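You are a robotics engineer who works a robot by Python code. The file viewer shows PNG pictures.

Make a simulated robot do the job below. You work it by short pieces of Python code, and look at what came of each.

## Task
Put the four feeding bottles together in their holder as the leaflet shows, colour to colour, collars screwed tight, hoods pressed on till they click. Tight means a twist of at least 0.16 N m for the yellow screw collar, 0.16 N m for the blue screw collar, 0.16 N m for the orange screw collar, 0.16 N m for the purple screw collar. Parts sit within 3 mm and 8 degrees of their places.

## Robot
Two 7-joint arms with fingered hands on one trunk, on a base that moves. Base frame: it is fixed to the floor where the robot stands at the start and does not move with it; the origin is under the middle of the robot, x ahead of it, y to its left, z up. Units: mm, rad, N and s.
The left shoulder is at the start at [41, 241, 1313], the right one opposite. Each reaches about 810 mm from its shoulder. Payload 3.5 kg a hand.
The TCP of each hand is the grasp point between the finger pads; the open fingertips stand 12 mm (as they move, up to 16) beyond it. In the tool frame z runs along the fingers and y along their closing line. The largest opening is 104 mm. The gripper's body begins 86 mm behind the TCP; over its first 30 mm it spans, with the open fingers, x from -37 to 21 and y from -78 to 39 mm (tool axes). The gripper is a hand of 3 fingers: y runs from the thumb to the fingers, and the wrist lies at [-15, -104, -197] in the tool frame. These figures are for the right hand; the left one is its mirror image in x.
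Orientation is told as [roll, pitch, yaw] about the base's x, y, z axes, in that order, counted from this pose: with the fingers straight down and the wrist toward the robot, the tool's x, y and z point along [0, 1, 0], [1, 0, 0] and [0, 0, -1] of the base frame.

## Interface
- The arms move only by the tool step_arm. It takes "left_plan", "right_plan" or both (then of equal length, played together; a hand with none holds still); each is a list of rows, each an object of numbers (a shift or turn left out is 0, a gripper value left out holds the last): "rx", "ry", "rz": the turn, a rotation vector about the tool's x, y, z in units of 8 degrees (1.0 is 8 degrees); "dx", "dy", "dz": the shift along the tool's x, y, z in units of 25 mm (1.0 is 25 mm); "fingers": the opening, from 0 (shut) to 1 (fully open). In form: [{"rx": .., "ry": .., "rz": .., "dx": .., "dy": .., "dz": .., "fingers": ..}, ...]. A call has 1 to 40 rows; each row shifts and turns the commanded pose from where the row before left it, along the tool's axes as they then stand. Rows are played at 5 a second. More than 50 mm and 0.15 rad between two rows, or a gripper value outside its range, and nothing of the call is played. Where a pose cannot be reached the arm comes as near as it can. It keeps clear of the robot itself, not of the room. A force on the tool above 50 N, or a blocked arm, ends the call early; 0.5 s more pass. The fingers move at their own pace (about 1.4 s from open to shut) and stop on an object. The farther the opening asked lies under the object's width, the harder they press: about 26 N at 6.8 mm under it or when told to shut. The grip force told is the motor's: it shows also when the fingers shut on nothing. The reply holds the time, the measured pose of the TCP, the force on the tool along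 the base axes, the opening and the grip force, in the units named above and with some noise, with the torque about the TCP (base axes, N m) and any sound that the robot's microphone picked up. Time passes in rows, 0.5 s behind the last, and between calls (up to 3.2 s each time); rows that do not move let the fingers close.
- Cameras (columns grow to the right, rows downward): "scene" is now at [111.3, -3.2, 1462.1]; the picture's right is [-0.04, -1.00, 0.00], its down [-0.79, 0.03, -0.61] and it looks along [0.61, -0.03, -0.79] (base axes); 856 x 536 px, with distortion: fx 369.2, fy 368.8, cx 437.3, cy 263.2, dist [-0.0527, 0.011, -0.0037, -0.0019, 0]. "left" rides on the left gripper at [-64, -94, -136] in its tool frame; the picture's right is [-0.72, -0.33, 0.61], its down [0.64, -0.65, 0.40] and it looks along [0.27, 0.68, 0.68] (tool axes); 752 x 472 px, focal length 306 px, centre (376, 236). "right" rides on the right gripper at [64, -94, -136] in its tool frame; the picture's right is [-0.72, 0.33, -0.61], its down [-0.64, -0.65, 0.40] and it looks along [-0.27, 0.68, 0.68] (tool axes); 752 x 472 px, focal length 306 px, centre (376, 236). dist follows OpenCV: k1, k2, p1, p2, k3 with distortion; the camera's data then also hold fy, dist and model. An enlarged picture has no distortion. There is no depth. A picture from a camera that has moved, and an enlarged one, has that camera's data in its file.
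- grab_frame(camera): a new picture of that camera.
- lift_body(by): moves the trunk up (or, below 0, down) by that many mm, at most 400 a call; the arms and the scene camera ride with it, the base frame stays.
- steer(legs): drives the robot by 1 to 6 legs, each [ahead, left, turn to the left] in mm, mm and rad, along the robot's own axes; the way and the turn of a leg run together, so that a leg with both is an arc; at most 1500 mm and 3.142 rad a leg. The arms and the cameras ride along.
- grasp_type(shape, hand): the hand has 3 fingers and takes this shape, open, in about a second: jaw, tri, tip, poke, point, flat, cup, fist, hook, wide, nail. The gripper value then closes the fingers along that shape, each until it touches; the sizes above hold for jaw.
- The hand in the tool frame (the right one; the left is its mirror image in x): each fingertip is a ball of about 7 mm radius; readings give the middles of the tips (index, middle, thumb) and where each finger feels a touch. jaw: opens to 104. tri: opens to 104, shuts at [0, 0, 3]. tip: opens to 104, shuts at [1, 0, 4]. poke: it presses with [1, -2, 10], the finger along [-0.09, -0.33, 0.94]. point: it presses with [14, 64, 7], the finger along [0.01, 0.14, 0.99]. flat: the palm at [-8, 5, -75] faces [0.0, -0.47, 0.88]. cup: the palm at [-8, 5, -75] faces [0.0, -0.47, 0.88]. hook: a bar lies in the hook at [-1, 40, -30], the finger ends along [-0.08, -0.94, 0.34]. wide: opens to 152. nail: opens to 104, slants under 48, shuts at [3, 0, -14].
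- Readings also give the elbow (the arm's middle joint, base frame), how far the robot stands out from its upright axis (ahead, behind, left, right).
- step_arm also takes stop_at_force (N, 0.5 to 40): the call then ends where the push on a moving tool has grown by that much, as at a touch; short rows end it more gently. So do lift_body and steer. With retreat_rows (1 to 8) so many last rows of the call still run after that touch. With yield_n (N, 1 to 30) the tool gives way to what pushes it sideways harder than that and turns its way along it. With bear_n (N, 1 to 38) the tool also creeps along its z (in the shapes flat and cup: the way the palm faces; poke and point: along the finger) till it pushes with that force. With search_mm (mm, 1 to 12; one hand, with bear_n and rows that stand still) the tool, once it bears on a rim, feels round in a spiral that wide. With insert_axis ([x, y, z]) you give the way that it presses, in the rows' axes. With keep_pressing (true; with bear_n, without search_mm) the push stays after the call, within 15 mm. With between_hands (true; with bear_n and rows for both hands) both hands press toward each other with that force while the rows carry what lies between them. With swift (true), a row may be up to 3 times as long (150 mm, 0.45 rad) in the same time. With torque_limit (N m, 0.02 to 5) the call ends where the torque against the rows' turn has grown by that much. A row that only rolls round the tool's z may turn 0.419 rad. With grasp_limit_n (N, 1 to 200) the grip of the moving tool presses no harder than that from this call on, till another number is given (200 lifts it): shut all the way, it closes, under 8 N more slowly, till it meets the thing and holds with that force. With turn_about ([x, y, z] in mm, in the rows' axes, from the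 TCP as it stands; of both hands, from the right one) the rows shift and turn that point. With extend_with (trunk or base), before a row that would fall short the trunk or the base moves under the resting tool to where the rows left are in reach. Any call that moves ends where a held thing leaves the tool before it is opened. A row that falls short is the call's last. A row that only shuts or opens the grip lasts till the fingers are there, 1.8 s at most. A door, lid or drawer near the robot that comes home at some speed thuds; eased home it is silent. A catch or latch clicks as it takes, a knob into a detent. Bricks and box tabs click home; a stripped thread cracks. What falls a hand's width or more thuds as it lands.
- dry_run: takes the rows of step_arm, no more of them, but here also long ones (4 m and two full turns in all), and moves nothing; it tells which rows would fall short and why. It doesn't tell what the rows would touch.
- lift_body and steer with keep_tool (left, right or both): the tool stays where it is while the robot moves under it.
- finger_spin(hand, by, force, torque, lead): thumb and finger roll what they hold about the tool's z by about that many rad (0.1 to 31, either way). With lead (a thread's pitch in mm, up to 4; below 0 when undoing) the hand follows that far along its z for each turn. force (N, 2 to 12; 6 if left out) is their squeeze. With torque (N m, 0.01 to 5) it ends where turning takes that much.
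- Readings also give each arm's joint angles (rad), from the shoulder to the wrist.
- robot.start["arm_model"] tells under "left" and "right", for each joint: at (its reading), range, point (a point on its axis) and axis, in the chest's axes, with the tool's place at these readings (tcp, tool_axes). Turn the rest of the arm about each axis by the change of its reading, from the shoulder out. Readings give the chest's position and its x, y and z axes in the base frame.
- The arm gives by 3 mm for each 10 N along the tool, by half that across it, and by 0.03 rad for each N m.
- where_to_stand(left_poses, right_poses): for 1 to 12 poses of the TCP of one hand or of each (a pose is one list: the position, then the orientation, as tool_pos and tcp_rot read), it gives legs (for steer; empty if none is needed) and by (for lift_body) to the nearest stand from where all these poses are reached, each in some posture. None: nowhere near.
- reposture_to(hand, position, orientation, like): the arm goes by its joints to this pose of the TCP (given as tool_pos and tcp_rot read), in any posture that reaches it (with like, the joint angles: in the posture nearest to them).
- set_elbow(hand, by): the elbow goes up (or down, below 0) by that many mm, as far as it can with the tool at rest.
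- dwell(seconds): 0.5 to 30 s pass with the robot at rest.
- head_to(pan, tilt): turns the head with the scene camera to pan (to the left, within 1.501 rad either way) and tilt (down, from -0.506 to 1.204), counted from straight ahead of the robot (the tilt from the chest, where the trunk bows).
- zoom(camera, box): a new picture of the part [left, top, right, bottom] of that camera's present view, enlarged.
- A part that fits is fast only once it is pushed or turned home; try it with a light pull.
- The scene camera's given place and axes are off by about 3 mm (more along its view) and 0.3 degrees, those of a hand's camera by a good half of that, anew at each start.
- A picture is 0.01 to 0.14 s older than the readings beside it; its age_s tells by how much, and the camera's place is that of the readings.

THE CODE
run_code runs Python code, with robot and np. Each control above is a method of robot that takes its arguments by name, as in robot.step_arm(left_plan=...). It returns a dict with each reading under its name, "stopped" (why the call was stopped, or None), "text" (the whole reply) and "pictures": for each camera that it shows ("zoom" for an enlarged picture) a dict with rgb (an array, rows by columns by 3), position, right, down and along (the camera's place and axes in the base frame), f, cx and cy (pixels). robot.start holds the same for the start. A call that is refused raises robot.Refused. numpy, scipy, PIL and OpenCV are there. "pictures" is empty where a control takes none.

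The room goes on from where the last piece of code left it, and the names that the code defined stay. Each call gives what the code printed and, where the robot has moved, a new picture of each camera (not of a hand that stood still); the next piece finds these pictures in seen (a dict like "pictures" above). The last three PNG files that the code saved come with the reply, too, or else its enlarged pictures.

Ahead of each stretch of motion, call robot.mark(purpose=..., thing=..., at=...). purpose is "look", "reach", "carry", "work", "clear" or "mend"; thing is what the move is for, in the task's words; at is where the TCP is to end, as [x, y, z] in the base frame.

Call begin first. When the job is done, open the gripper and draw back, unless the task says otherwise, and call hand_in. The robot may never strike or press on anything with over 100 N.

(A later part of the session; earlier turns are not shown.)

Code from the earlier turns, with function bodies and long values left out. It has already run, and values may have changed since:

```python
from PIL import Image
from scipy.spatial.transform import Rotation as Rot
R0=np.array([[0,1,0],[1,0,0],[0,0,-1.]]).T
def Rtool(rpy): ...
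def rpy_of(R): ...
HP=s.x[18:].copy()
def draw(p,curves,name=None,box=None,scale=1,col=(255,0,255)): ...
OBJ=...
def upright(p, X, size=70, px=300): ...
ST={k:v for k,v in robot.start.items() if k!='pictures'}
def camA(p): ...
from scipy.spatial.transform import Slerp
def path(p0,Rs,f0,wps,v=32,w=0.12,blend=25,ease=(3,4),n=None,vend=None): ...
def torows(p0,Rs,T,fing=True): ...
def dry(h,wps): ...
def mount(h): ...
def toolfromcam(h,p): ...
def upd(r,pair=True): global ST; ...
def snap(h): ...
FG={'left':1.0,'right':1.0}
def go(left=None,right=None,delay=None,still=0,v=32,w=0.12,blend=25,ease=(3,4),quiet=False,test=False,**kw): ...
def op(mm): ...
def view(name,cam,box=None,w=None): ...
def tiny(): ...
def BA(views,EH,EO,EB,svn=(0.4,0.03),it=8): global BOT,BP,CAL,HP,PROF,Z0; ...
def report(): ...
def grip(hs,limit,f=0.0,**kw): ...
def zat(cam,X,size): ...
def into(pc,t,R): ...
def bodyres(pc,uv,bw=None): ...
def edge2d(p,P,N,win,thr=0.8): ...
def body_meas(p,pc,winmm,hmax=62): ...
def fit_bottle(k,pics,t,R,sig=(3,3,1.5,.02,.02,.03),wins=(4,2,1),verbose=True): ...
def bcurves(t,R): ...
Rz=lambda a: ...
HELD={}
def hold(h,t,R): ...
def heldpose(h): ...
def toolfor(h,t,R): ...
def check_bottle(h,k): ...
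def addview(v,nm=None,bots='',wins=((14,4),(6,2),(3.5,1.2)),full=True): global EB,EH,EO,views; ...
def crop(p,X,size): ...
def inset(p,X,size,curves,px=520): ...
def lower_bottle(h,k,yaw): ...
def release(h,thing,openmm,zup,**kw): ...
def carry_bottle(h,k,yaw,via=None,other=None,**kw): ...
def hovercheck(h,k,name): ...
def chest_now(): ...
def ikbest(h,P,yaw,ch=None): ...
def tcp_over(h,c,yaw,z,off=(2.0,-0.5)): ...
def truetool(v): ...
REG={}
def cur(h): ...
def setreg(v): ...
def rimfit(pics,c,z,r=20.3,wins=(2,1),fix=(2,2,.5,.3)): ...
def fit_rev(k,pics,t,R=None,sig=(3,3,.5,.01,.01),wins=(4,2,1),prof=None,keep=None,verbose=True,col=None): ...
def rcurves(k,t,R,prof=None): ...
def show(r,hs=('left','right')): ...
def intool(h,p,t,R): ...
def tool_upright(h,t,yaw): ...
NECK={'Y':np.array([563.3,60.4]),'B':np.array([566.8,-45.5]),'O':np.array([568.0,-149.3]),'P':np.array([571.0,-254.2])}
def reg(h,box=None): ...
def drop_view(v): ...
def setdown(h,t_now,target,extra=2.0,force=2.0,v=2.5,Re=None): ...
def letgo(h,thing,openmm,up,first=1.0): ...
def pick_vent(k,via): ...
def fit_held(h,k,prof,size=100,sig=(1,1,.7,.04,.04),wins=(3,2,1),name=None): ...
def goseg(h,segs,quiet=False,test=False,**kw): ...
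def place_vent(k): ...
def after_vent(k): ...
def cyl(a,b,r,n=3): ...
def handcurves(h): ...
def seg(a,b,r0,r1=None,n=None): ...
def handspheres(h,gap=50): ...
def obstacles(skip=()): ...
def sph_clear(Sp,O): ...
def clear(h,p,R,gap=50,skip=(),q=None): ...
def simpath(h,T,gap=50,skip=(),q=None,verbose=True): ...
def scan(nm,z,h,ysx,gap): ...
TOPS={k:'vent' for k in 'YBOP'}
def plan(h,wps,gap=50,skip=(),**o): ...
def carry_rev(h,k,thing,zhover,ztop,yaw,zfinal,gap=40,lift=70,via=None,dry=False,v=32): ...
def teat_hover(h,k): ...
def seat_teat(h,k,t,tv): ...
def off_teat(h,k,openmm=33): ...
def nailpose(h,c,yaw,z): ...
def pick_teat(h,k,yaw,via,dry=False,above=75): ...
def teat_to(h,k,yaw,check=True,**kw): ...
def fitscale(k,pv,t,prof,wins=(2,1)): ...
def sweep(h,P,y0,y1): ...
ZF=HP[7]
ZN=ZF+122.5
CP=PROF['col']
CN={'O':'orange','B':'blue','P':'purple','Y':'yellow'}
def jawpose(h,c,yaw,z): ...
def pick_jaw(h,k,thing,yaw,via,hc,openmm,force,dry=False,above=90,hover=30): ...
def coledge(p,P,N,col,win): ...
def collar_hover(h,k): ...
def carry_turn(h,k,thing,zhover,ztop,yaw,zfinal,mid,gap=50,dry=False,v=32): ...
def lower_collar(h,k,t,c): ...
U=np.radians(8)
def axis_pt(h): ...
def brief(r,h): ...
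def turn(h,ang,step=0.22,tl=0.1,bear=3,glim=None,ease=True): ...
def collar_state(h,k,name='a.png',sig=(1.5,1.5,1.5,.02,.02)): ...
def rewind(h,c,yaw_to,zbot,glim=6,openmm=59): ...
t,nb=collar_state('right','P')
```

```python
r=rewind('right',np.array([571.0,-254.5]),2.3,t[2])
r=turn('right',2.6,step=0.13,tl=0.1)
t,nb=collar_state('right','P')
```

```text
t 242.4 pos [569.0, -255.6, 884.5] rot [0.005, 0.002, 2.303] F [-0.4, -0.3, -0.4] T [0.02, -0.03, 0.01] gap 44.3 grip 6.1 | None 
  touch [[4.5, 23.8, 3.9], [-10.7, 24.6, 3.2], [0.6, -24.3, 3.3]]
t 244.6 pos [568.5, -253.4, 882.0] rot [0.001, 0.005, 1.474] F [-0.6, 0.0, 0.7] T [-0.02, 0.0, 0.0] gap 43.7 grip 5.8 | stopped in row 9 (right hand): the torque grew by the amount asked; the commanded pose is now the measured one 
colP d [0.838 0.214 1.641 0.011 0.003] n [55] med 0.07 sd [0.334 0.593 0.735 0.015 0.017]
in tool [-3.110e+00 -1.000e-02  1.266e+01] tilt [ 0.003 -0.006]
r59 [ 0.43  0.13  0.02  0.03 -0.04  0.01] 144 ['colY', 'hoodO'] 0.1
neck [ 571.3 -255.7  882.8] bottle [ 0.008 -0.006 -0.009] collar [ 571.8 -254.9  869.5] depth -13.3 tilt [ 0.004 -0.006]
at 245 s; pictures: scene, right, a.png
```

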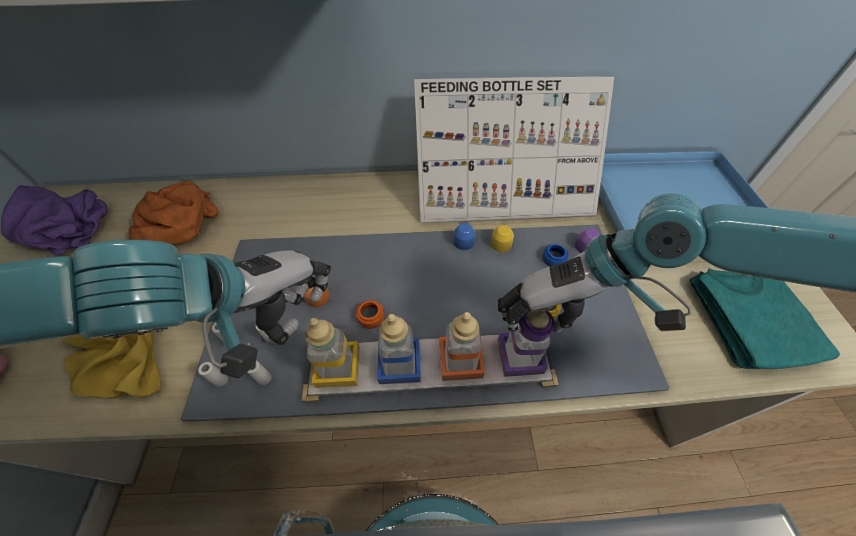

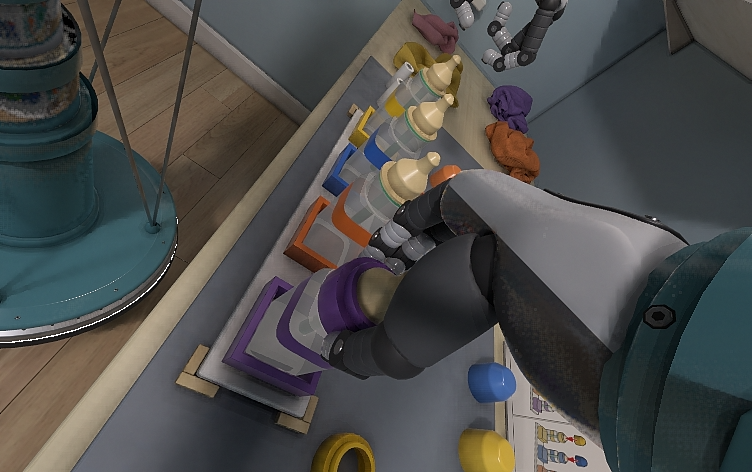

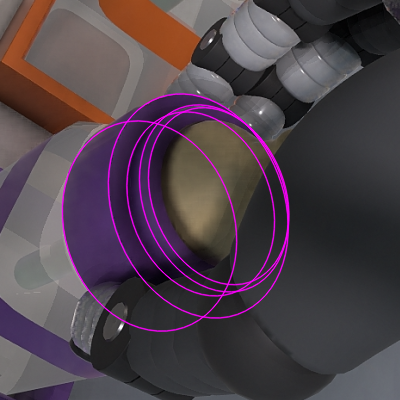

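```python
def tz(r,h):
    # torque about the collar's axis, against a clockwise turn
    T=np.array(r[h+'_wrist_torque']); F=np.array(r.get(h+'_mean force',r[h+'_contact_force'])); R=Rtool(r[h+'_tcp_rot']); a=R@np.array(axis_pt(h))/1000
    return float((T-np.cross(a,F))[2])
def nudge(h,ang,glim=None,tl=0.3):
    kw={'grasp_limit_n':glim} if glim else {}
    r=robot.step_arm(**{h+'_plan':[{'rz':float(ang/2/U)}]*2},turn_about=axis_pt(h),torque_limit=tl,**kw); upd(r); REG.pop(h,None); return r
r=robot.step_arm(right_plan=[{'fingers':0.}],grasp_limit_n=16); upd(r); brief(r,'right')
for i in range(10):
    r=nudge('right',0.05); brief(r,'right'); T=tz(r,'right'); print('   Tz',round(T,3),r['right_fingertips'])
    if T>0.21 or r['stopped']: break
```

```text
t 245.3 pos [568.2, -253.3, 881.7] rot [0.002, 0.004, 1.473] F [0.1, 0.3, 0.9] T [-0.03, -0.01, 0.02] gap 43.0 grip 16.3 | None 
t 246.2 pos [568.4, -253.0, 881.9] rot [0.001, 0.004, 1.422] F [-1.1, 0.0, 0.9] T [0.0, -0.06, 0.09] gap 42.2 grip 16.0 | None 
   Tz 0.091 [[5.9, 26.9, 3.8], [-11.1, 29.9, 3.7], [-1.8, -29.8, 3.8]]
t 246.8 pos [568.2, -253.9, 882.0] rot [0.002, 0.002, 1.376] F [-0.9, 1.0, 0.0] T [0.0, -0.02, 0.22] gap 41.4 grip 15.6 | None 
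   Tz 0.218 [[6.9, 25.8, 3.9], [-11.1, 29.9, 3.7], [-2.5, -29.8, 2.6]]
at 247 s; pictures: scene, right
```

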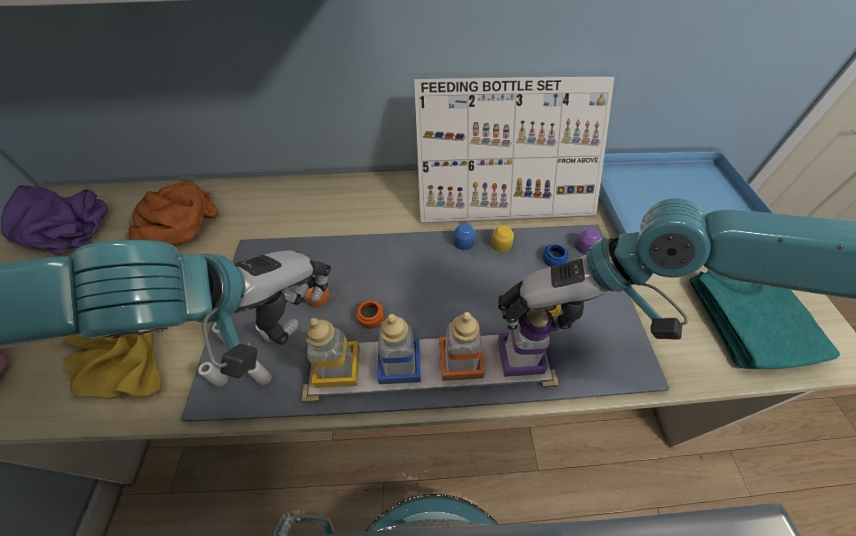

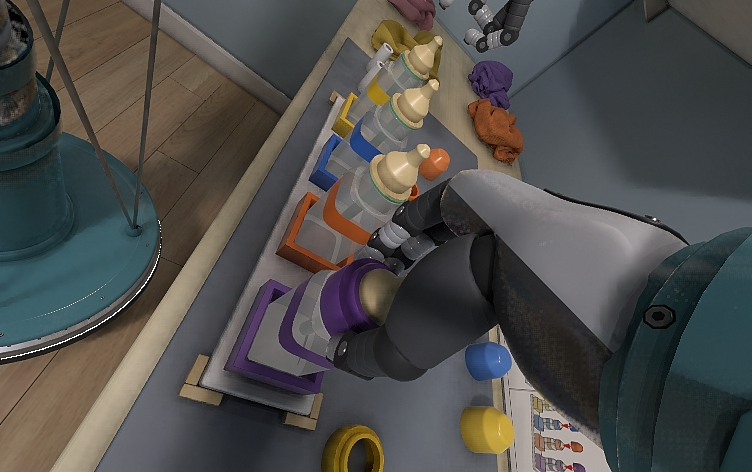

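```python
def holdtz(h,n=2):
    out=[]
    for i in range(n):
        r=robot.dwell(seconds=0.5); upd(r); out.append(round(tz(r,h),3))
    print('held torque',out); return np.mean(out)
T=holdtz('right',3)
t,nb=collar_state('right','P')
```

```text
held torque [0.031, 0.142, 0.122]
colP d [-0.096  0.188  0.1    0.001 -0.002] n [52] med 0.04 sd [0.38  0.584 0.748 0.015 0.017]
in tool [-2.98  0.15 12.56] tilt [ 0.003 -0.009]
r60 [ 0.31  1.17  0.53 -0.    0.05 -0.02] 146 ['colY', 'hoodO'] 0.1
neck [ 571.3 -255.2  882.8] bottle [ 0.006 -0.006 -0.023] collar [ 571.7 -254.4  869.8] depth -13.0 tilt [ 0.002 -0.01 ]
at 248 s; pictures: scene, a.png
```

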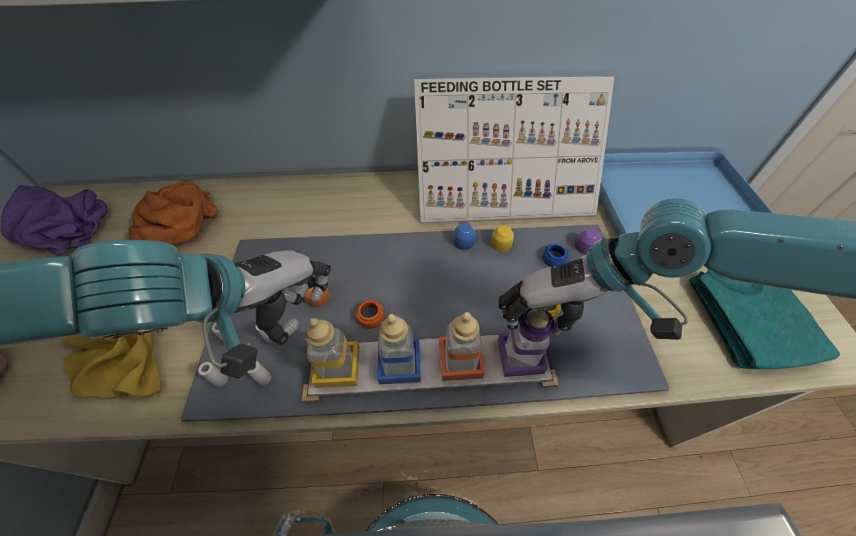

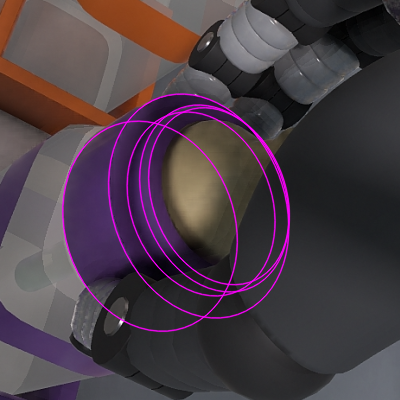

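```python
for i in range(8):
    r=nudge('right',0.05); brief(r,'right'); T=tz(r,'right'); print('   Tz',round(T,3),r['right_fingertips'])
    if r['stopped']: break
    if T>0.19:
        if holdtz('right',2)>0.2: break
```

```text
t 249.0 pos [568.2, -253.7, 882.0] rot [0.0, 0.005, 1.328] F [-1.1, 0.1, 0.1] T [0.02, 0.0, 0.23] gap 40.5 grip 16.2 | None 
   Tz 0.23 [[5.5, 27.0, 4.2], [-11.1, 27.6, 4.6], [-0.6, -29.8, 3.0]]
held torque [0.22, 0.251]
at 250 s; pictures: scene
```

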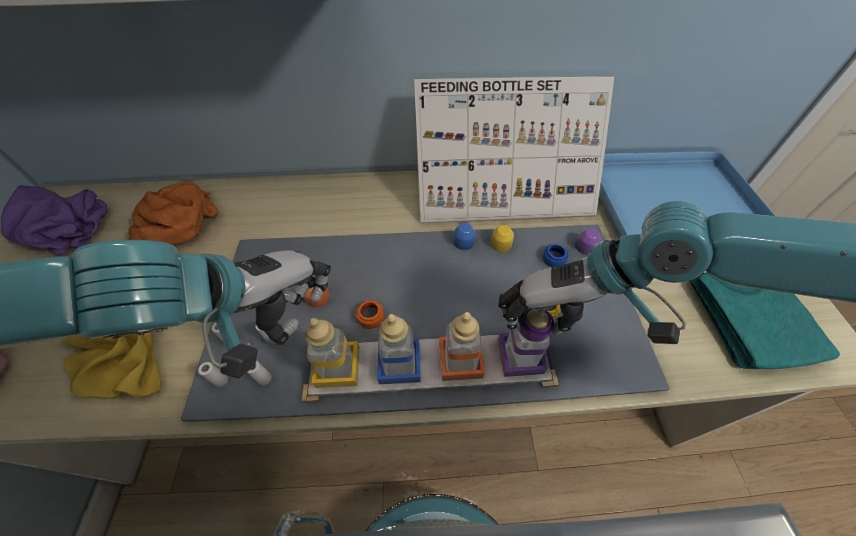

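```python
def off_jaw(h,thing,ztop,openmm=60):
    p,R=cur(h); robot.mark(purpose='clear',thing=thing,at=[float(round(p[0])),float(round(p[1])),float(round(ztop))])
    f=op(openmm); T=path(p,R,f,[([p[0],p[1],ztop],None,None)],v=28,ease=(2,0))
    r=robot.step_arm(**{h+'_plan':[{'fingers':f}]+torows(p,R,T,False)}); upd(r); FG[h]=f; REG.pop(h,None); brief(r,h); return r
off_jaw('right','purple screw collar',ZN+66); TOPS['P']='col'
COLP={}
def collar_seen(h,k):
    pv=reg(h); t,Rv=fit_rev('col'+k,[pv],np.r_[NECK[k],ZN-13],sig=(2,2,1.5,.03,.03),wins=(3,2,1)); print('collar',k,t.round(1),'depth',round(t[2]-ZN,1),'tilt',Rv[:2,2].round(3)); COLP[k]=t
    Image.fromarray(draw(upright(pv,t+[0,0,10],100,450),[])).save('b.png')
collar_seen('right','P')
ok=pick_jaw('right','colB','blue screw collar',0.4,[([690,-315,945],None,None)],11.8,60,10); print(ok)
```

```text
t 252.3 pos [568.9, -253.8, 948.9] rot [-0.002, 0.005, 1.319] F [-0.1, 0.4, 0.8] T [0.01, 0.02, 0.03] gap 59.7 grip 0.1 | None 
r61 [ 1.1   0.34  1.76  0.08 -0.02 -0.01] 149 ['colO', 'colY', 'hoodO', 'hoodY'] 0.1
colP d [ 0.24  -0.373  0.206 -0.011 -0.008] n [92] med 0.1 sd [0.323 0.271 0.509 0.019 0.022]
collar P [ 571.7 -254.9  870. ] depth -12.8 tilt [-0.008  0.011]
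right ik err 0.3 elbow [ 475. -492. 1108.] q [ 1.29  0.65 -1.78  1.02  1.49 -0.38  0.04] {'wrist': (149, 'P'), 'cuff': (113, 'hoodP'), 'cam': (90, 'P'), 'palm': (60, 'hoodP'), 'thumb': (32, 'P'), 'fing': (24, 'P'), 'fore': (152, 'P')}
17 every row is in reach
t 255.9 stopped: None 
  right tool_pos: [791.6, -366.4, 793.3]; tcp_rot: [0.004, 0.002, 0.404]; contact_force: [0.8, -0.2, -0.8]; wrist_torque: [-0.04, -0.05, -0.01]; finger_gap: 59.7; grip_force: 0.0; fingertips: [[6.2, 37.2, 3.6], [-10.4, 37.9, 3.5], [0.3, -37.3, 3.6]]; joint angles: [1.363, 0.709, -1.805, 1.134, 1.431, -0.421, 0.136]; elbow: [471.6, -506.1, 1127.3]
r62 [ 0.14 -0.55 -0.83  0.09 -0.04 -0.11] 0 ['colY', 'colB', 'hoodB', 'hoodY', 'hoodP'] 0.1
colB d [-0.005  0.153  0.041 -0.002 -0.002] n [86] med 0.07 sd [0.162 0.123 0.181 0.009 0.008]
hover [-0.8  1.7 30. ]
before grip [-1.  -0.3 15.6]
t 259.1 stopped: None 
  right tool_pos: [792.9, -368.4, 763.9]; tcp_rot: [0.002, 0.0, 0.394]; contact_force: [0.5, -0.6, 0.2]; mean force: [0.0, 0.2, 0.0]; wrist_torque: [-0.01, 0.03, 0.02]; finger_gap: 43.4; grip_force: 10.8; fingertips: [[5.7, 29.2, 4.6], [-10.6, 28.9, 4.4], [-0.3, -30.3, 3.1]]; touch: [[5.4, 24.1, 4.3], [-9.2, 22.9, 3.9], [-0.1, -24.7, 3.0]]; joint angles: [1.288, 0.656, -1.777, 1.025, 1.487, -0.375, 0.047]; elbow: [475.1, -492.1, 1106.0]
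colB d [ 1.224e+00  2.900e-01  3.370e-01 -1.000e-03 -1.000e-02] n [62] med 0.07 sd [0.516 0.226 0.499 0.018 0.019]
in tool [-1.25  0.93 15.26] tilt [-0.01   0.002]
True
at 259 s; pictures: scene, right, b.png, a.png
```

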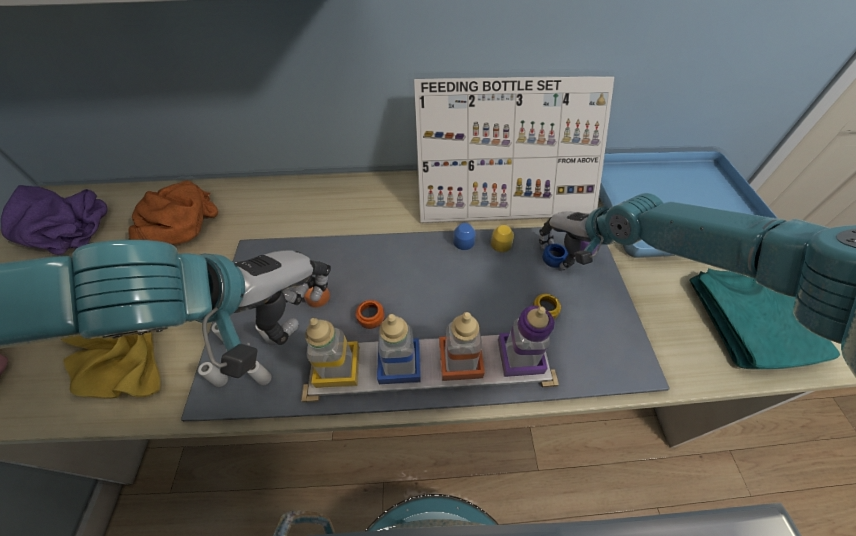

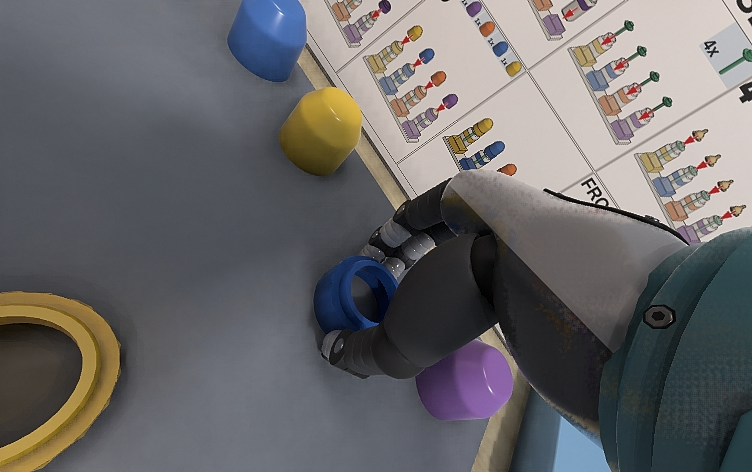

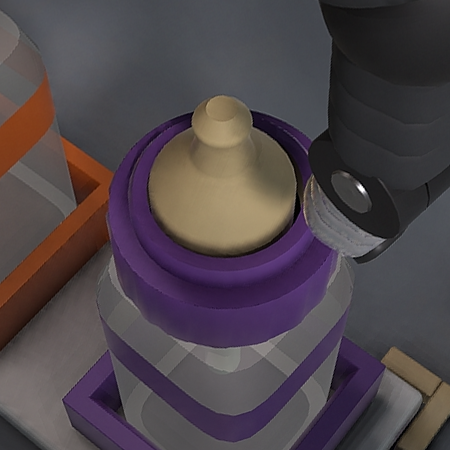

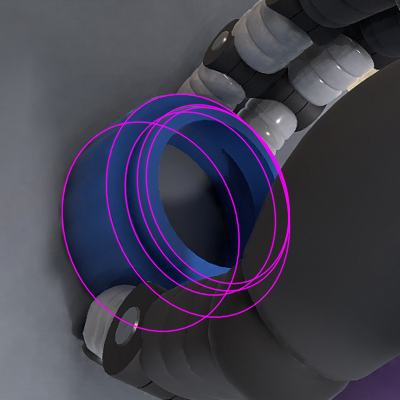

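```python
for y in (-1.6,-1.7,-1.8):
    pick_jaw('left','colO','orange screw collar',y,[([650,35,945],-1.2,op(66))],11.8,60,10,dry=True,above=120)
tiny()
```

```text
left ik err 0.1 elbow [ 483.  272. 1077.] q [ 1.18  0.51 -1.58  1.2   1.88 -0.82 -1.2 ] {'wrist': (81, 'Y'), 'cuff': (63, 'Y'), 'cam': (31, 'Y'), 'palm': (56, 'B'), 'thumb': (9, 'Y'), 'fing': (28, 'Y'), 'fore': (77, 'Y')}
16 every row is in reach
left ik err 0.1 elbow [ 487.  262. 1076.] q [ 1.18  0.47 -1.57  1.14  1.92 -0.9  -1.33] {'wrist': (89, 'Y'), 'cuff': (69, 'Y'), 'cam': (41, 'Y'), 'palm': (54, 'B'), 'thumb': (9, 'Y'), 'fing': (28, 'Y'), 'fore': (81, 'Y')}
17 every row is in reach
left ik err 0.1 elbow [ 491.  251. 1075.] q [ 1.18  0.44 -1.56  1.07  1.95 -0.98 -1.45] {'wrist': (97, 'Y'), 'cuff': (74, 'Y'), 'cam': (52, 'Y'), 'palm': (53, 'B'), 'thumb': (9, 'Y'), 'fing': (26, 'B'), 'fore': (84, 'Y')}
18 every row is in reach
at 259 s; pictures: scene, t.png
```

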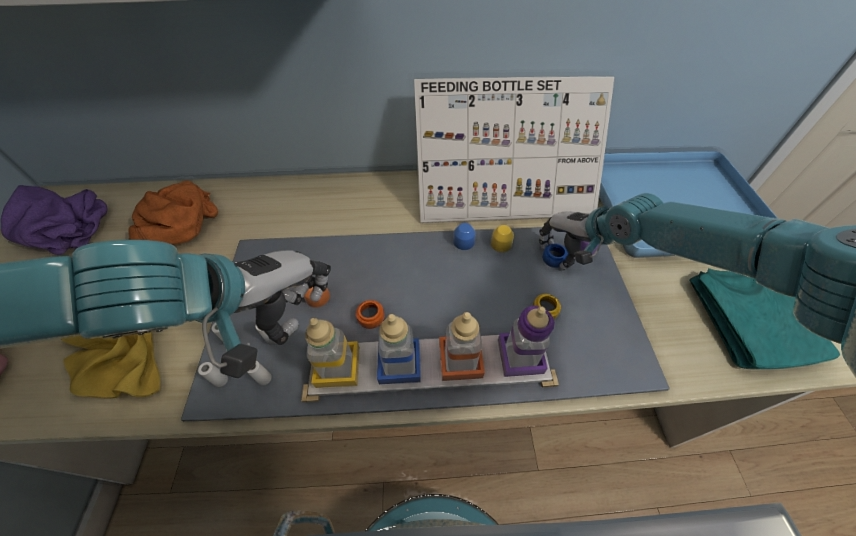

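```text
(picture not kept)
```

```python
robot.mark(purpose='reach',thing='orange screw collar',at=[*OBJ['colO'].round(),764])
r=robot.grasp_type(shape='jaw',hand='left'); upd(r); FG['left']=1.0
p,R=cur('left')
ok=pick_jaw('left','colO','orange screw collar',-1.65,[(p+[18,-5,20],-0.6,op(95)),([652,35,955],-1.25,op(70))],11.8,60,10,above=120); print(ok)
```

```text
left ik err 0.1 elbow [ 484.  267. 1074.] q [ 1.17  0.49 -1.55  1.17  1.88 -0.87 -1.26] {'wrist': (85, 'Y'), 'cuff': (66, 'Y'), 'cam': (36, 'Y'), 'palm': (55, 'B'), 'thumb': (20, 'Y'), 'fing': (32, 'Y'), 'fore': (79, 'Y')}
17 every row is in reach
t 263.8 stopped: None 
  left tool_pos: [666.7, 10.5, 792.6]; tcp_rot: [-0.004, 0.0, -1.647]; contact_force: [0.2, 0.6, 0.1]; wrist_torque: [-0.01, -0.03, 0.0]; finger_gap: 59.8; grip_force: 0.2; fingertips: [[-6.4, 38.4, 4.4], [11.0, 35.7, 4.3], [-0.1, -38.0, 3.0]]; joint angles: [1.199, 0.532, -1.522, 1.267, 1.841, -0.909, -1.171]; elbow: [485.4, 281.5, 1087.0]
l63 [-0.18 -0.45 -0.45 -0.05  0.03  0.02] 63 ['colO', 'colY'] 0.11
colO d [-0.052 -0.008  0.011  0.    -0.003] n [88] med 0.06 sd [0.128 0.154 0.178 0.008 0.009]
hover [ 0.5 -0.4 29.3]
before grip [ 2.3 -0.4 15.1]
t 267.0 stopped: None 
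  left tool_pos: [665.4, 12.0, 764.4]; tcp_rot: [-0.004, 0.0, -1.647]; contact_force: [0.4, -0.1, 0.1]; mean force: [-0.11, -0.19, 0.28]; wrist_torque: [-0.01, 0.04, 0.0]; finger_gap: 42.3; grip_force: 10.0; fingertips: [[-6.1, 27.8, 5.1], [10.3, 28.3, 4.1], [-0.5, -30.6, 3.1]]; touch: [[-5.8, 24.1, 4.2], [11.5, 24.6, 3.9], [0.1, -24.9, 3.1]]; joint angles: [1.143, 0.49, -1.506, 1.171, 1.847, -0.895, -1.25]; elbow: [482.9, 267.6, 1071.7]
colO d [-1.222 -0.383 -0.356  0.009 -0.002] n [64] med 0.11 sd [0.288 0.505 0.488 0.017 0.02 ]
in tool [ 1.1   0.05 15.47] tilt [-0.003 -0.01 ]
True
at 267 s; pictures: scene, left, a.png
```

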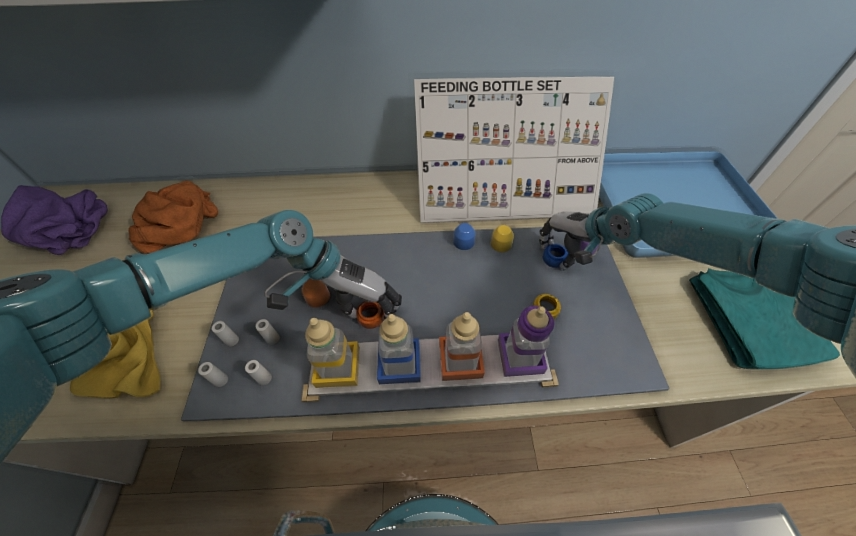

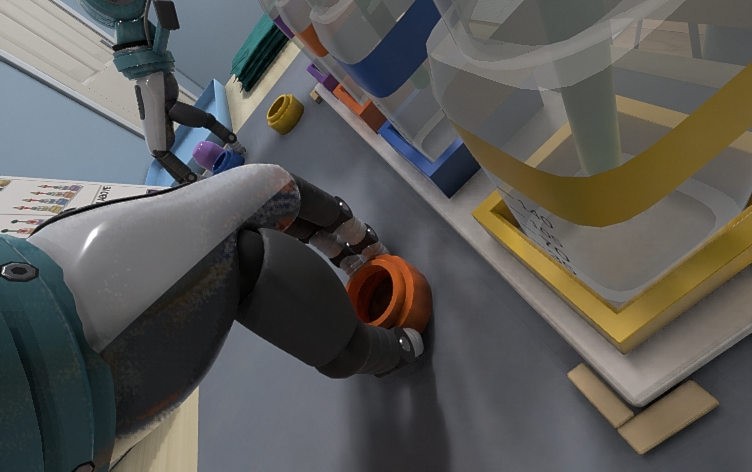

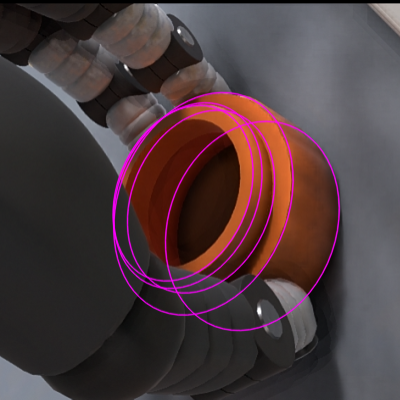

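```python
def carry_turn(h,k,thing,zhover,ztop,yaw,zfinal,mid,gap=50,dry=False,v=32,straight=18):
    p,R=cur(h); pe,Re=tool_upright(h,[*NECK[k],zhover],yaw); pt=pe+[0,0,ztop-zhover]
    P=[p+[0,0,straight]]+[np.array(m,float) for m in mid]+[pt]
    L=np.r_[0,np.cumsum(np.linalg.norm(np.diff(P,axis=0),axis=1))]; sl=Slerp([0,1],Rot.from_matrix([R,Re]))
    W=[(q,sl(l/L[-1]).as_matrix(),None) for q,l in zip(P,L)]+[(pe,None,None)]
    T=path(p,R,FG[h],W,v=v,w=0.135,blend=15,ease=(3,5)); q,worst,em=simpath(h,T,gap,(k,))
    txt=robot.dry_run(**{h+'_plan':torows(p,R,T,False)[:40]})['text'].split('\n')[0]; print(len(T),txt)
    O=obstacles(); low=min((sph_clear(np.array([np.r_[q+Rq@(HELD[h][0]+HELD[h][1]@[a,b,2]),2] for a,b in [(24,0),(-24,0),(0,24),(0,-24),(17,17),(-17,17),(17,-17),(-17,-17)]]),O) for q,Rq,f in T[2:-5]),key=lambda x:x[0]); print('part clears',round(low[0]),low[1])
    if dry or low[0]<6 or min(v[0] for v in worst.values())<10 or 'every row' not in txt: return None
    robot.mark(purpose='carry',thing=thing,at=(pe+[0,0,zfinal-zhover]).round().tolist())
    return go(**{h:W},v=v,w=0.135,blend=15,ease=(3,5))
def teat_now(k,pv):
    return fit_rev('teat',[pv],np.r_[NECK[k],ZN+2.5],sig=(2,2,.3,.01,.01),wins=(2,1),verbose=False)[0]
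pv=reg('scene'); TE={}
for k in 'O':
    TE[k]=teat_now(k,pv); tb,Rb=fit_bottle(k,[pv],np.r_[NECK[k],ZF],Rz(HP[2]),sig=(1,1,.2,.003,.003,.02),wins=(2,1),verbose=False); print(k,'teat',TE[k].round(1),'neck',(tb+Rb@[0,0,122.5]).round(1),NECK[k].round(1))
p,R=cur('left')
r=carry_turn('left','O','orange screw collar',ZN+12,ZN+57,0.2,ZN-6,[[668,-30,940],[630,-105,ZN+73]],straight=95)
if r: t,Rv,nb=collar_hover('left','O')
```

```text
s64 [ 0.19 -0.03  0.06  0.   -0.01 -0.  ] 157 ['colY', 'hoodO', 'hoodB', 'hoodY'] 0.08
O teat [ 566.7 -148.9  885.2] neck [ 569.1 -149.4  882.8] [ 568.2 -149.4]
left ik err 0.2 elbow [ 523.  117. 1108.] q [ 1.34 -0.02 -1.66  1.87  0.62 -1.9   1.98] {'wrist': (87, 'Y'), 'cuff': (68, 'Y'), 'cam': (39, 'Y'), 'palm': (55, 'B'), 'thumb': (38, 'B'), 'fing': (35, 'B'), 'fore': (83, 'Y')}
22 every row is in reach
part clears 15 O
t 271.8 stopped: None 
  left tool_pos: [566.9, -151.4, 909.4]; tcp_rot: [0.0, -0.016, 0.192]; contact_force: [0.4, -0.2, 0.9]; wrist_torque: [-0.01, 0.0, -0.01]; finger_gap: 40.8; grip_force: 10.1; fingertips: [[-6.9, 27.0, 4.2], [11.8, 27.9, 3.7], [-0.3, -30.3, 2.9]]; touch: [[-5.6, 23.5, 3.6], [11.0, 22.9, 4.5], [0.6, -25.2, 2.8]]; joint angles: [1.414, -0.03, -1.719, 1.869, 0.686, -1.857, 2.047]; elbow: [529.2, 111.2, 1126.2]
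colO d [-0.815  0.208 -0.337 -0.006 -0.001] n [68] med 0.08 sd [0.284 0.246 0.304 0.015 0.013]
in tool [ 1.46 -0.71 15.8 ] tilt [-0.006  0.001]
l65 [-0.4  -0.03  0.05  0.01 -0.09 -0.02] 117 ['colY', 'hoodB', 'hoodY'] 0.09
neck now [ 569.  -149.4  882.8] stored [ 568.2 -149.4] collar-neck [-2.04 -0.34 10.73] tilt [-0.007  0.   ]
at 272 s; pictures: scene, left, a.png
```

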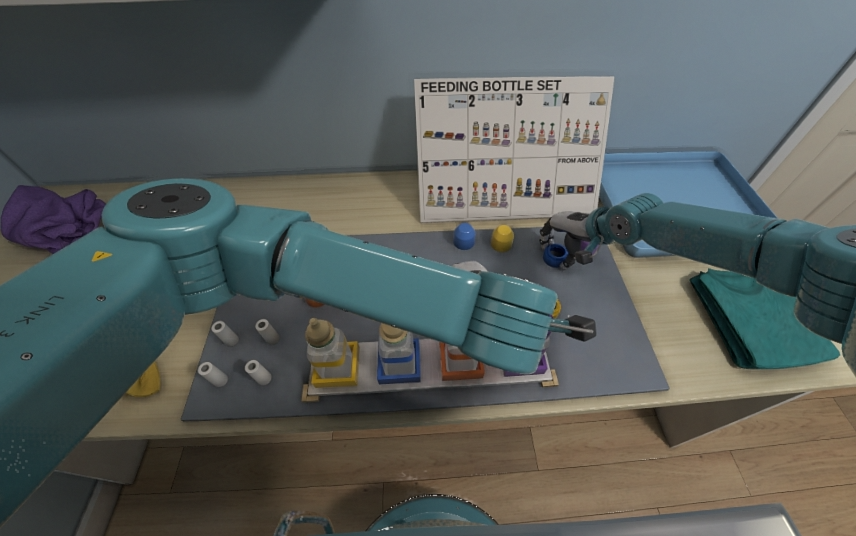

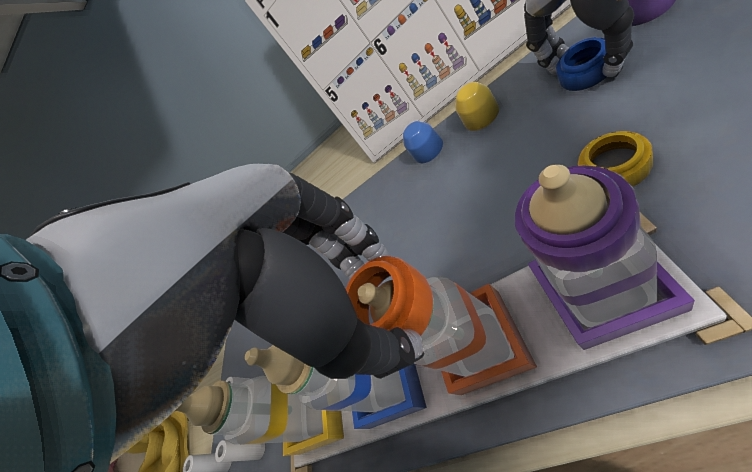

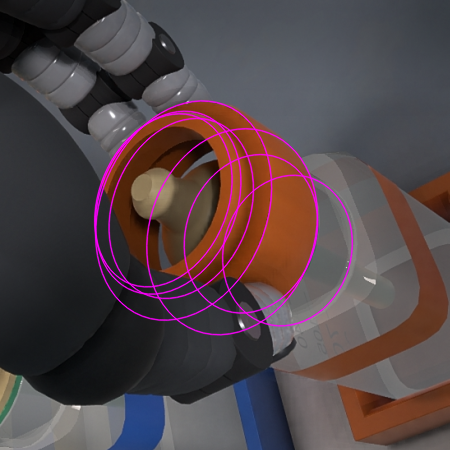

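```python
def lower_collar(h,k,t,cteat,c):
    p,R=cur(h); a=0.7*cteat[:2]+0.3*c; at=lambda xy,z:p+np.r_[xy-t[:2],ZN+z-t[2]]
    r=go(**{h:[(at(a,7),None,None),(at(a,3.5),None,None),(at(c,0),None,None),(at(c,-11),None,None)]},v=2.5,blend=0.6,ease=(0,0),stop_at_force=2.5,quiet=True)
    REG.pop(h,None); t,nb=collar_state(h,k,sig=(.7,.7,.4,.02,.02)); return r,t,nb
cO=np.array([568.5,-149.3])
r,t,nb=lower_collar('left','O',t,TE['O'],cO); brief(r,'left')
```

```text
t 274.2 stopped: stopped in row 9 (left hand): the force on the tool changed by as much as was asked; the commanded pose now lies on the row's line, as far along as the tool got 
  left tool_pos: [569.7, -152.3, 891.9]; tcp_rot: [-0.002, -0.014, 0.19]; contact_force: [-0.2, 0.3, 0.4]; wrist_torque: [-0.03, 0.04, -0.01]; finger_gap: 42.6; grip_force: 9.6; fingertips: [[-5.1, 28.5, 3.9], [11.8, 27.9, 3.7], [-0.4, -29.9, 3.0]]; touch: [[-3.2, 22.7, 4.0], [10.1, 23.0, 4.4], [-0.1, -24.8, 3.2]]; joint angles: [1.384, -0.026, -1.747, 1.841, 0.649, -1.822, 2.046]; elbow: [526.6, 110.9, 1118.2]
colO d [ 0.271  0.383  0.115 -0.003 -0.004] n [61] med 0.07 sd [0.292 0.249 0.327 0.016 0.013]
in tool [ 1.78 -0.37 15.69] tilt [-0.01   0.005]
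l66 [-0.09 -1.52  0.41 -0.03 -0.03  0.03] 103 ['colY', 'hoodB', 'hoodY'] 0.08
neck [ 568.6 -149.1  882.8] bottle [ 0.001 -0.011  0.015] collar [ 568.7 -148.9  875.9] depth -6.8 tilt [-0.01   0.004]
t 274.2 pos [569.7, -152.3, 891.9] rot [-0.002, -0.014, 0.19] F [-0.2, 0.3, 0.4] T [-0.03, 0.04, -0.01] gap 42.6 grip 9.6 | stopped in row 9 (left hand): the force on the tool changed by as much as was asked; the commanded pose now lies on the row's line, as far along as the tool got
at 274 s; pictures: scene, left, a.png
```

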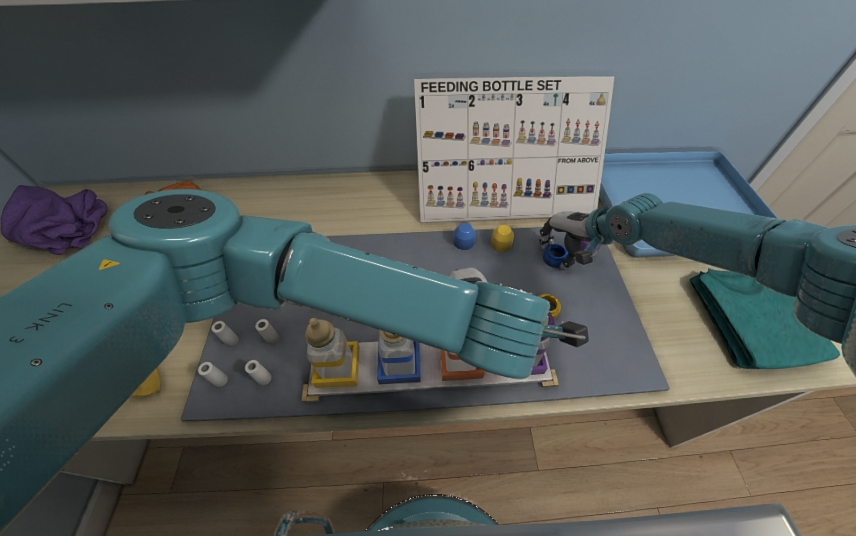

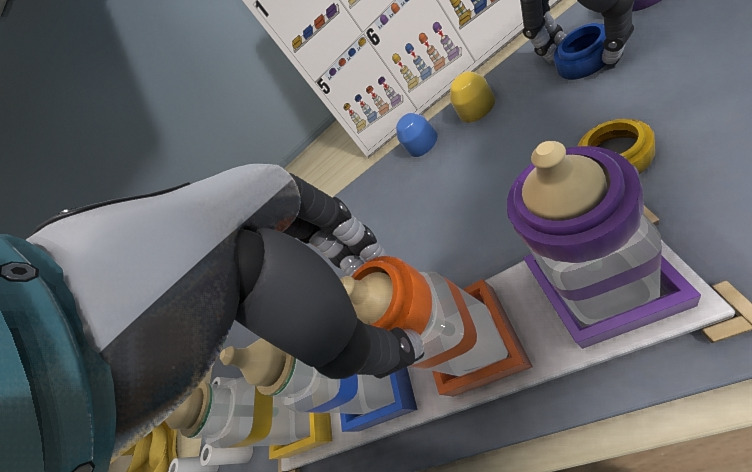

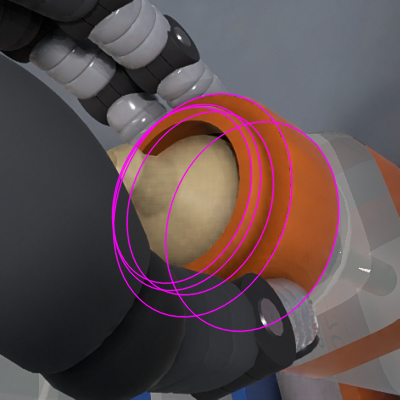

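```python
def turn(h,ang,step=0.24,tl=0.1,bear=3,glim=None,slow=0.0):
    """slow: the last so many rad go at half pace"""
    a=[]
    if ang-slow>0.05:
        n=int(np.ceil((ang-slow)/step))+(1 if slow==0 else 0); w=np.ones(n); w[0]=.5
        if slow==0: w[-1]=.5
        a+=list(w/w.sum()*(ang-slow))
    if slow>0: n=int(np.ceil(slow/0.12)); a+=[slow/n]*n
    kw={}
    if tl: kw['torque_limit']=tl
    if bear: kw['bear_n']=bear
    if glim: kw['grasp_limit_n']=glim
    y0=ST[h+'_tcp_rot'][2]
    r=robot.step_arm(**{h+'_plan':[{'rz':float(x/U)} for x in a]},turn_about=axis_pt(h),**kw); upd(r); REG.pop(h,None); brief(r,h)
    turn.done=(y0-r[h+'_tcp_rot'][2]+0.3)%(2*np.pi)-0.3; return r
def check_sweep(h,k,ang):
    p,R=cur(h); T=[(p-[0,0,6],R@Rz(a),1) for a in np.linspace(0,ang,14)[1:]]; q,worst,em=simpath(h,T,62,(k,))
    txt=robot.dry_run(**{h+'_plan':torows(p,R,T,False)})['text'].split('\n')[0]; print(txt); return 'every row' in txt and min(v[0] for v in worst.values())>10
def run_down(h,k,c,yhi,span,total=9.2):
    robot.mark(purpose='work',thing=CN[k]+' screw collar',at=[*np.round(c),884]); done=0
    for i in range(6):
        left=total-done; slow=float(np.clip(span-(left-0.7),0,span)); slow=0 if slow<0.2 else slow
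        r=turn(h,span,glim=6 if i==0 else None,slow=slow); done+=turn.done
        t,nb=collar_state(h,k); print('turned',round(done,2))
        if r['stopped'] or np.linalg.norm(r[h+'_contact_force'])>12: return r,t,done
        if done>total+2.5: return r,t,done
        r=rewind(h,c,yhi,t[2])
        if r['stopped']: return r,t,done
if check_sweep('left','O',3.25): r,t,done=run_down('left','O',cO,0.2,3.25)
```

```text
left ik err 0.3 elbow [ 529.   72. 1159.] q [ 1.53 -0.17 -1.82  0.94  2.15 -1.56 -2.02] {'wrist': (111, 'B'), 'cuff': (75, 'B'), 'cam': (86, 'B'), 'palm': (65, 'P'), 'thumb': (20, 'B'), 'fing': (21, 'P'), 'fore': (112, 'B')}
every row is in reach
t 277.7 pos [568.1, -146.9, 889.6] rot [0.002, 0.015, -3.056] F [-0.4, 0.3, 2.1] T [-0.02, 0.08, 0.05] gap 43.1 grip 6.1 | None 
colO d [ 0.051 -0.399  0.215 -0.003  0.004] n [55] med 0.1 sd [0.575 0.333 0.702 0.017 0.016]
in tool [ 2.18 -0.39 15.47] tilt [-0.015 -0.001]
l67 [-0.36  0.97  0.09 -0.06 -0.01  0.01] 106 [] 0.07
neck [ 569.6 -150.   882.8] bottle [-0.001  0.004 -0.012] collar [ 569.4 -150.2  874. ] depth -8.7 tilt [-0.015 -0.   ]
turned 3.25
t 282.8 pos [569.4, -150.6, 888.5] rot [0.003, -0.008, 0.203] F [-0.1, 0.0, 0.5] T [0.04, 0.01, -0.01] gap 45.6 grip 6.2 | None 
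  touch [[-3.3, 24.1, 4.1], [8.8, 23.1, 3.3], [0.2, -24.3, 2.2]]
t 286.2 pos [567.4, -146.1, 885.0] rot [-0.004, 0.004, -3.05] F [1.9, 0.5, 1.7] T [0.02, -0.04, 0.08] gap 44.2 grip 5.8 | None 
colO d [-0.134  0.674  1.286 -0.01   0.004] n [57] med 0.06 sd [0.59  0.325 0.707 0.017 0.015]
in tool [ 1.61 -0.23 13.02] tilt [0.001 0.007]
l68 [-1.1   0.46 -0.05 -0.06 -0.04 -0.05] 103 [] 0.07
neck [ 568.8 -148.7  882.8] bottle [-0.011 -0.003 -0.012] collar [ 568.3 -148.9  871.8] depth -11.0 tilt [0.001 0.007]
turned 6.5
t 291.3 pos [569.0, -151.2, 883.9] rot [0.003, 0.002, 0.195] F [0.2, -0.4, 0.0] T [-0.01, -0.01, -0.01] gap 44.9 grip 5.5 | None 
  touch [[-5.7, 23.9, 4.9], [9.1, 22.9, 4.3], [0.2, -25.4, 2.5]]
t 295.2 pos [567.3, -146.4, 884.2] rot [0.006, -0.004, -2.545] F [-0.2, 0.4, 1.7] T [0.0, 0.0, -0.03] gap 43.2 grip 6.4 | stopped in row 17 (left hand): the torque grew by the amount asked; the commanded pose is now the measured one 
colO d [-0.914  0.587  0.957 -0.003  0.006] n [60] med 0.08 sd [0.418 0.542 0.706 0.017 0.015]
in tool [ 1.31  0.13 13.34] tilt [0.004 0.007]
l69 [-0.92  0.46 -0.19 -0.02 -0.05 -0.01] 59 ['colY'] 0.05
neck [ 569.2 -149.2  882.7] bottle [-0.004 -0.    -0.001] collar [ 568.8 -149.6  869.6] depth -13.1 tilt [0.004 0.008]
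turned 9.24
at 295 s; pictures: scene, left, a.png
```

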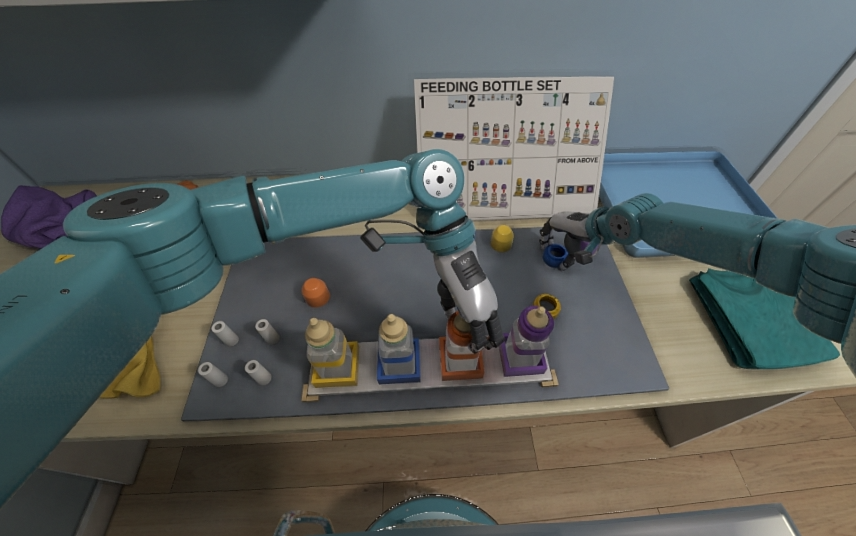

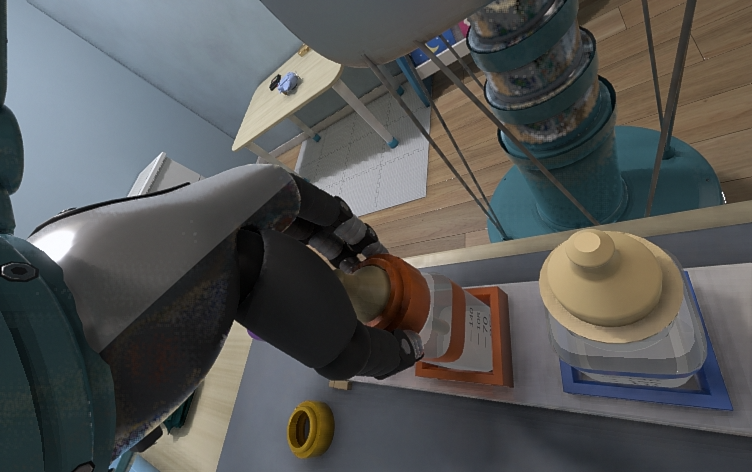

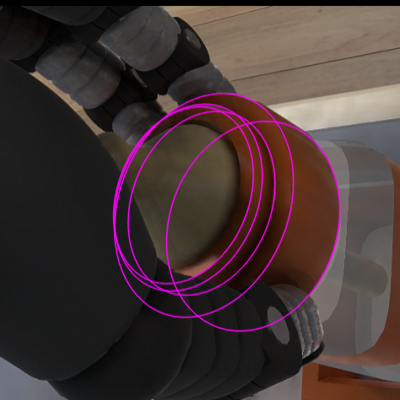

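```python
def tighten(h):
    r=robot.step_arm(**{h+'_plan':[{'fingers':0.}]},grasp_limit_n=16); upd(r)
    r=robot.step_arm(**{h+'_plan':[{'rz':float(0.03/U)}]*4},turn_about=axis_pt(h),torque_limit=0.32); upd(r); REG.pop(h,None); brief(r,h); T=tz(r,h)
    for i in range(9):
        if T>0.19:
            Tm=holdtz(h,2)
            if Tm>0.205: return True
        r=nudge(h,0.04); T=tz(r,h); brief(r,h)
        if r['stopped']: return False
    return False
ok=tighten('left'); print(ok)
t,nb=collar_state('left','O')
```

```text
t 297.0 pos [569.0, -147.0, 884.2] rot [0.005, 0.001, -2.66] F [0.1, -0.2, -0.2] T [0.03, -0.05, 0.06] gap 41.7 grip 15.6 | None 
t 297.7 pos [568.7, -146.9, 884.0] rot [0.006, 0.003, -2.697] F [0.1, -0.4, 0.2] T [0.02, 0.0, 0.06] gap 41.7 grip 16.1 | None 
t 298.5 pos [569.2, -147.2, 884.0] rot [0.003, -0.001, -2.743] F [0.8, -0.6, 0.3] T [0.02, -0.05, 0.19] gap 41.6 grip 15.8 | None 
t 299.2 pos [568.9, -146.9, 884.1] rot [0.005, 0.003, -2.778] F [0.5, -0.9, -0.5] T [0.0, -0.03, 0.25] gap 41.6 grip 16.4 | None 
held torque [0.249, 0.27]
True
colO d [-0.213  0.38   0.187 -0.004  0.002] n [53] med 0.06 sd [0.578 0.498 0.843 0.017 0.016]
in tool [ 0.88  0.19 13.15] tilt [0.003 0.011]
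l70 [-1.12  0.06  0.84  0.02 -0.05  0.02] 76 ['colY'] 0.09
neck [ 568.8 -149.   882.7] bottle [-0.005 -0.    -0.001] collar [ 568.1 -149.2  869.7] depth -13.0 tilt [0.004 0.011]
at 300 s; pictures: scene, left, a.png
```

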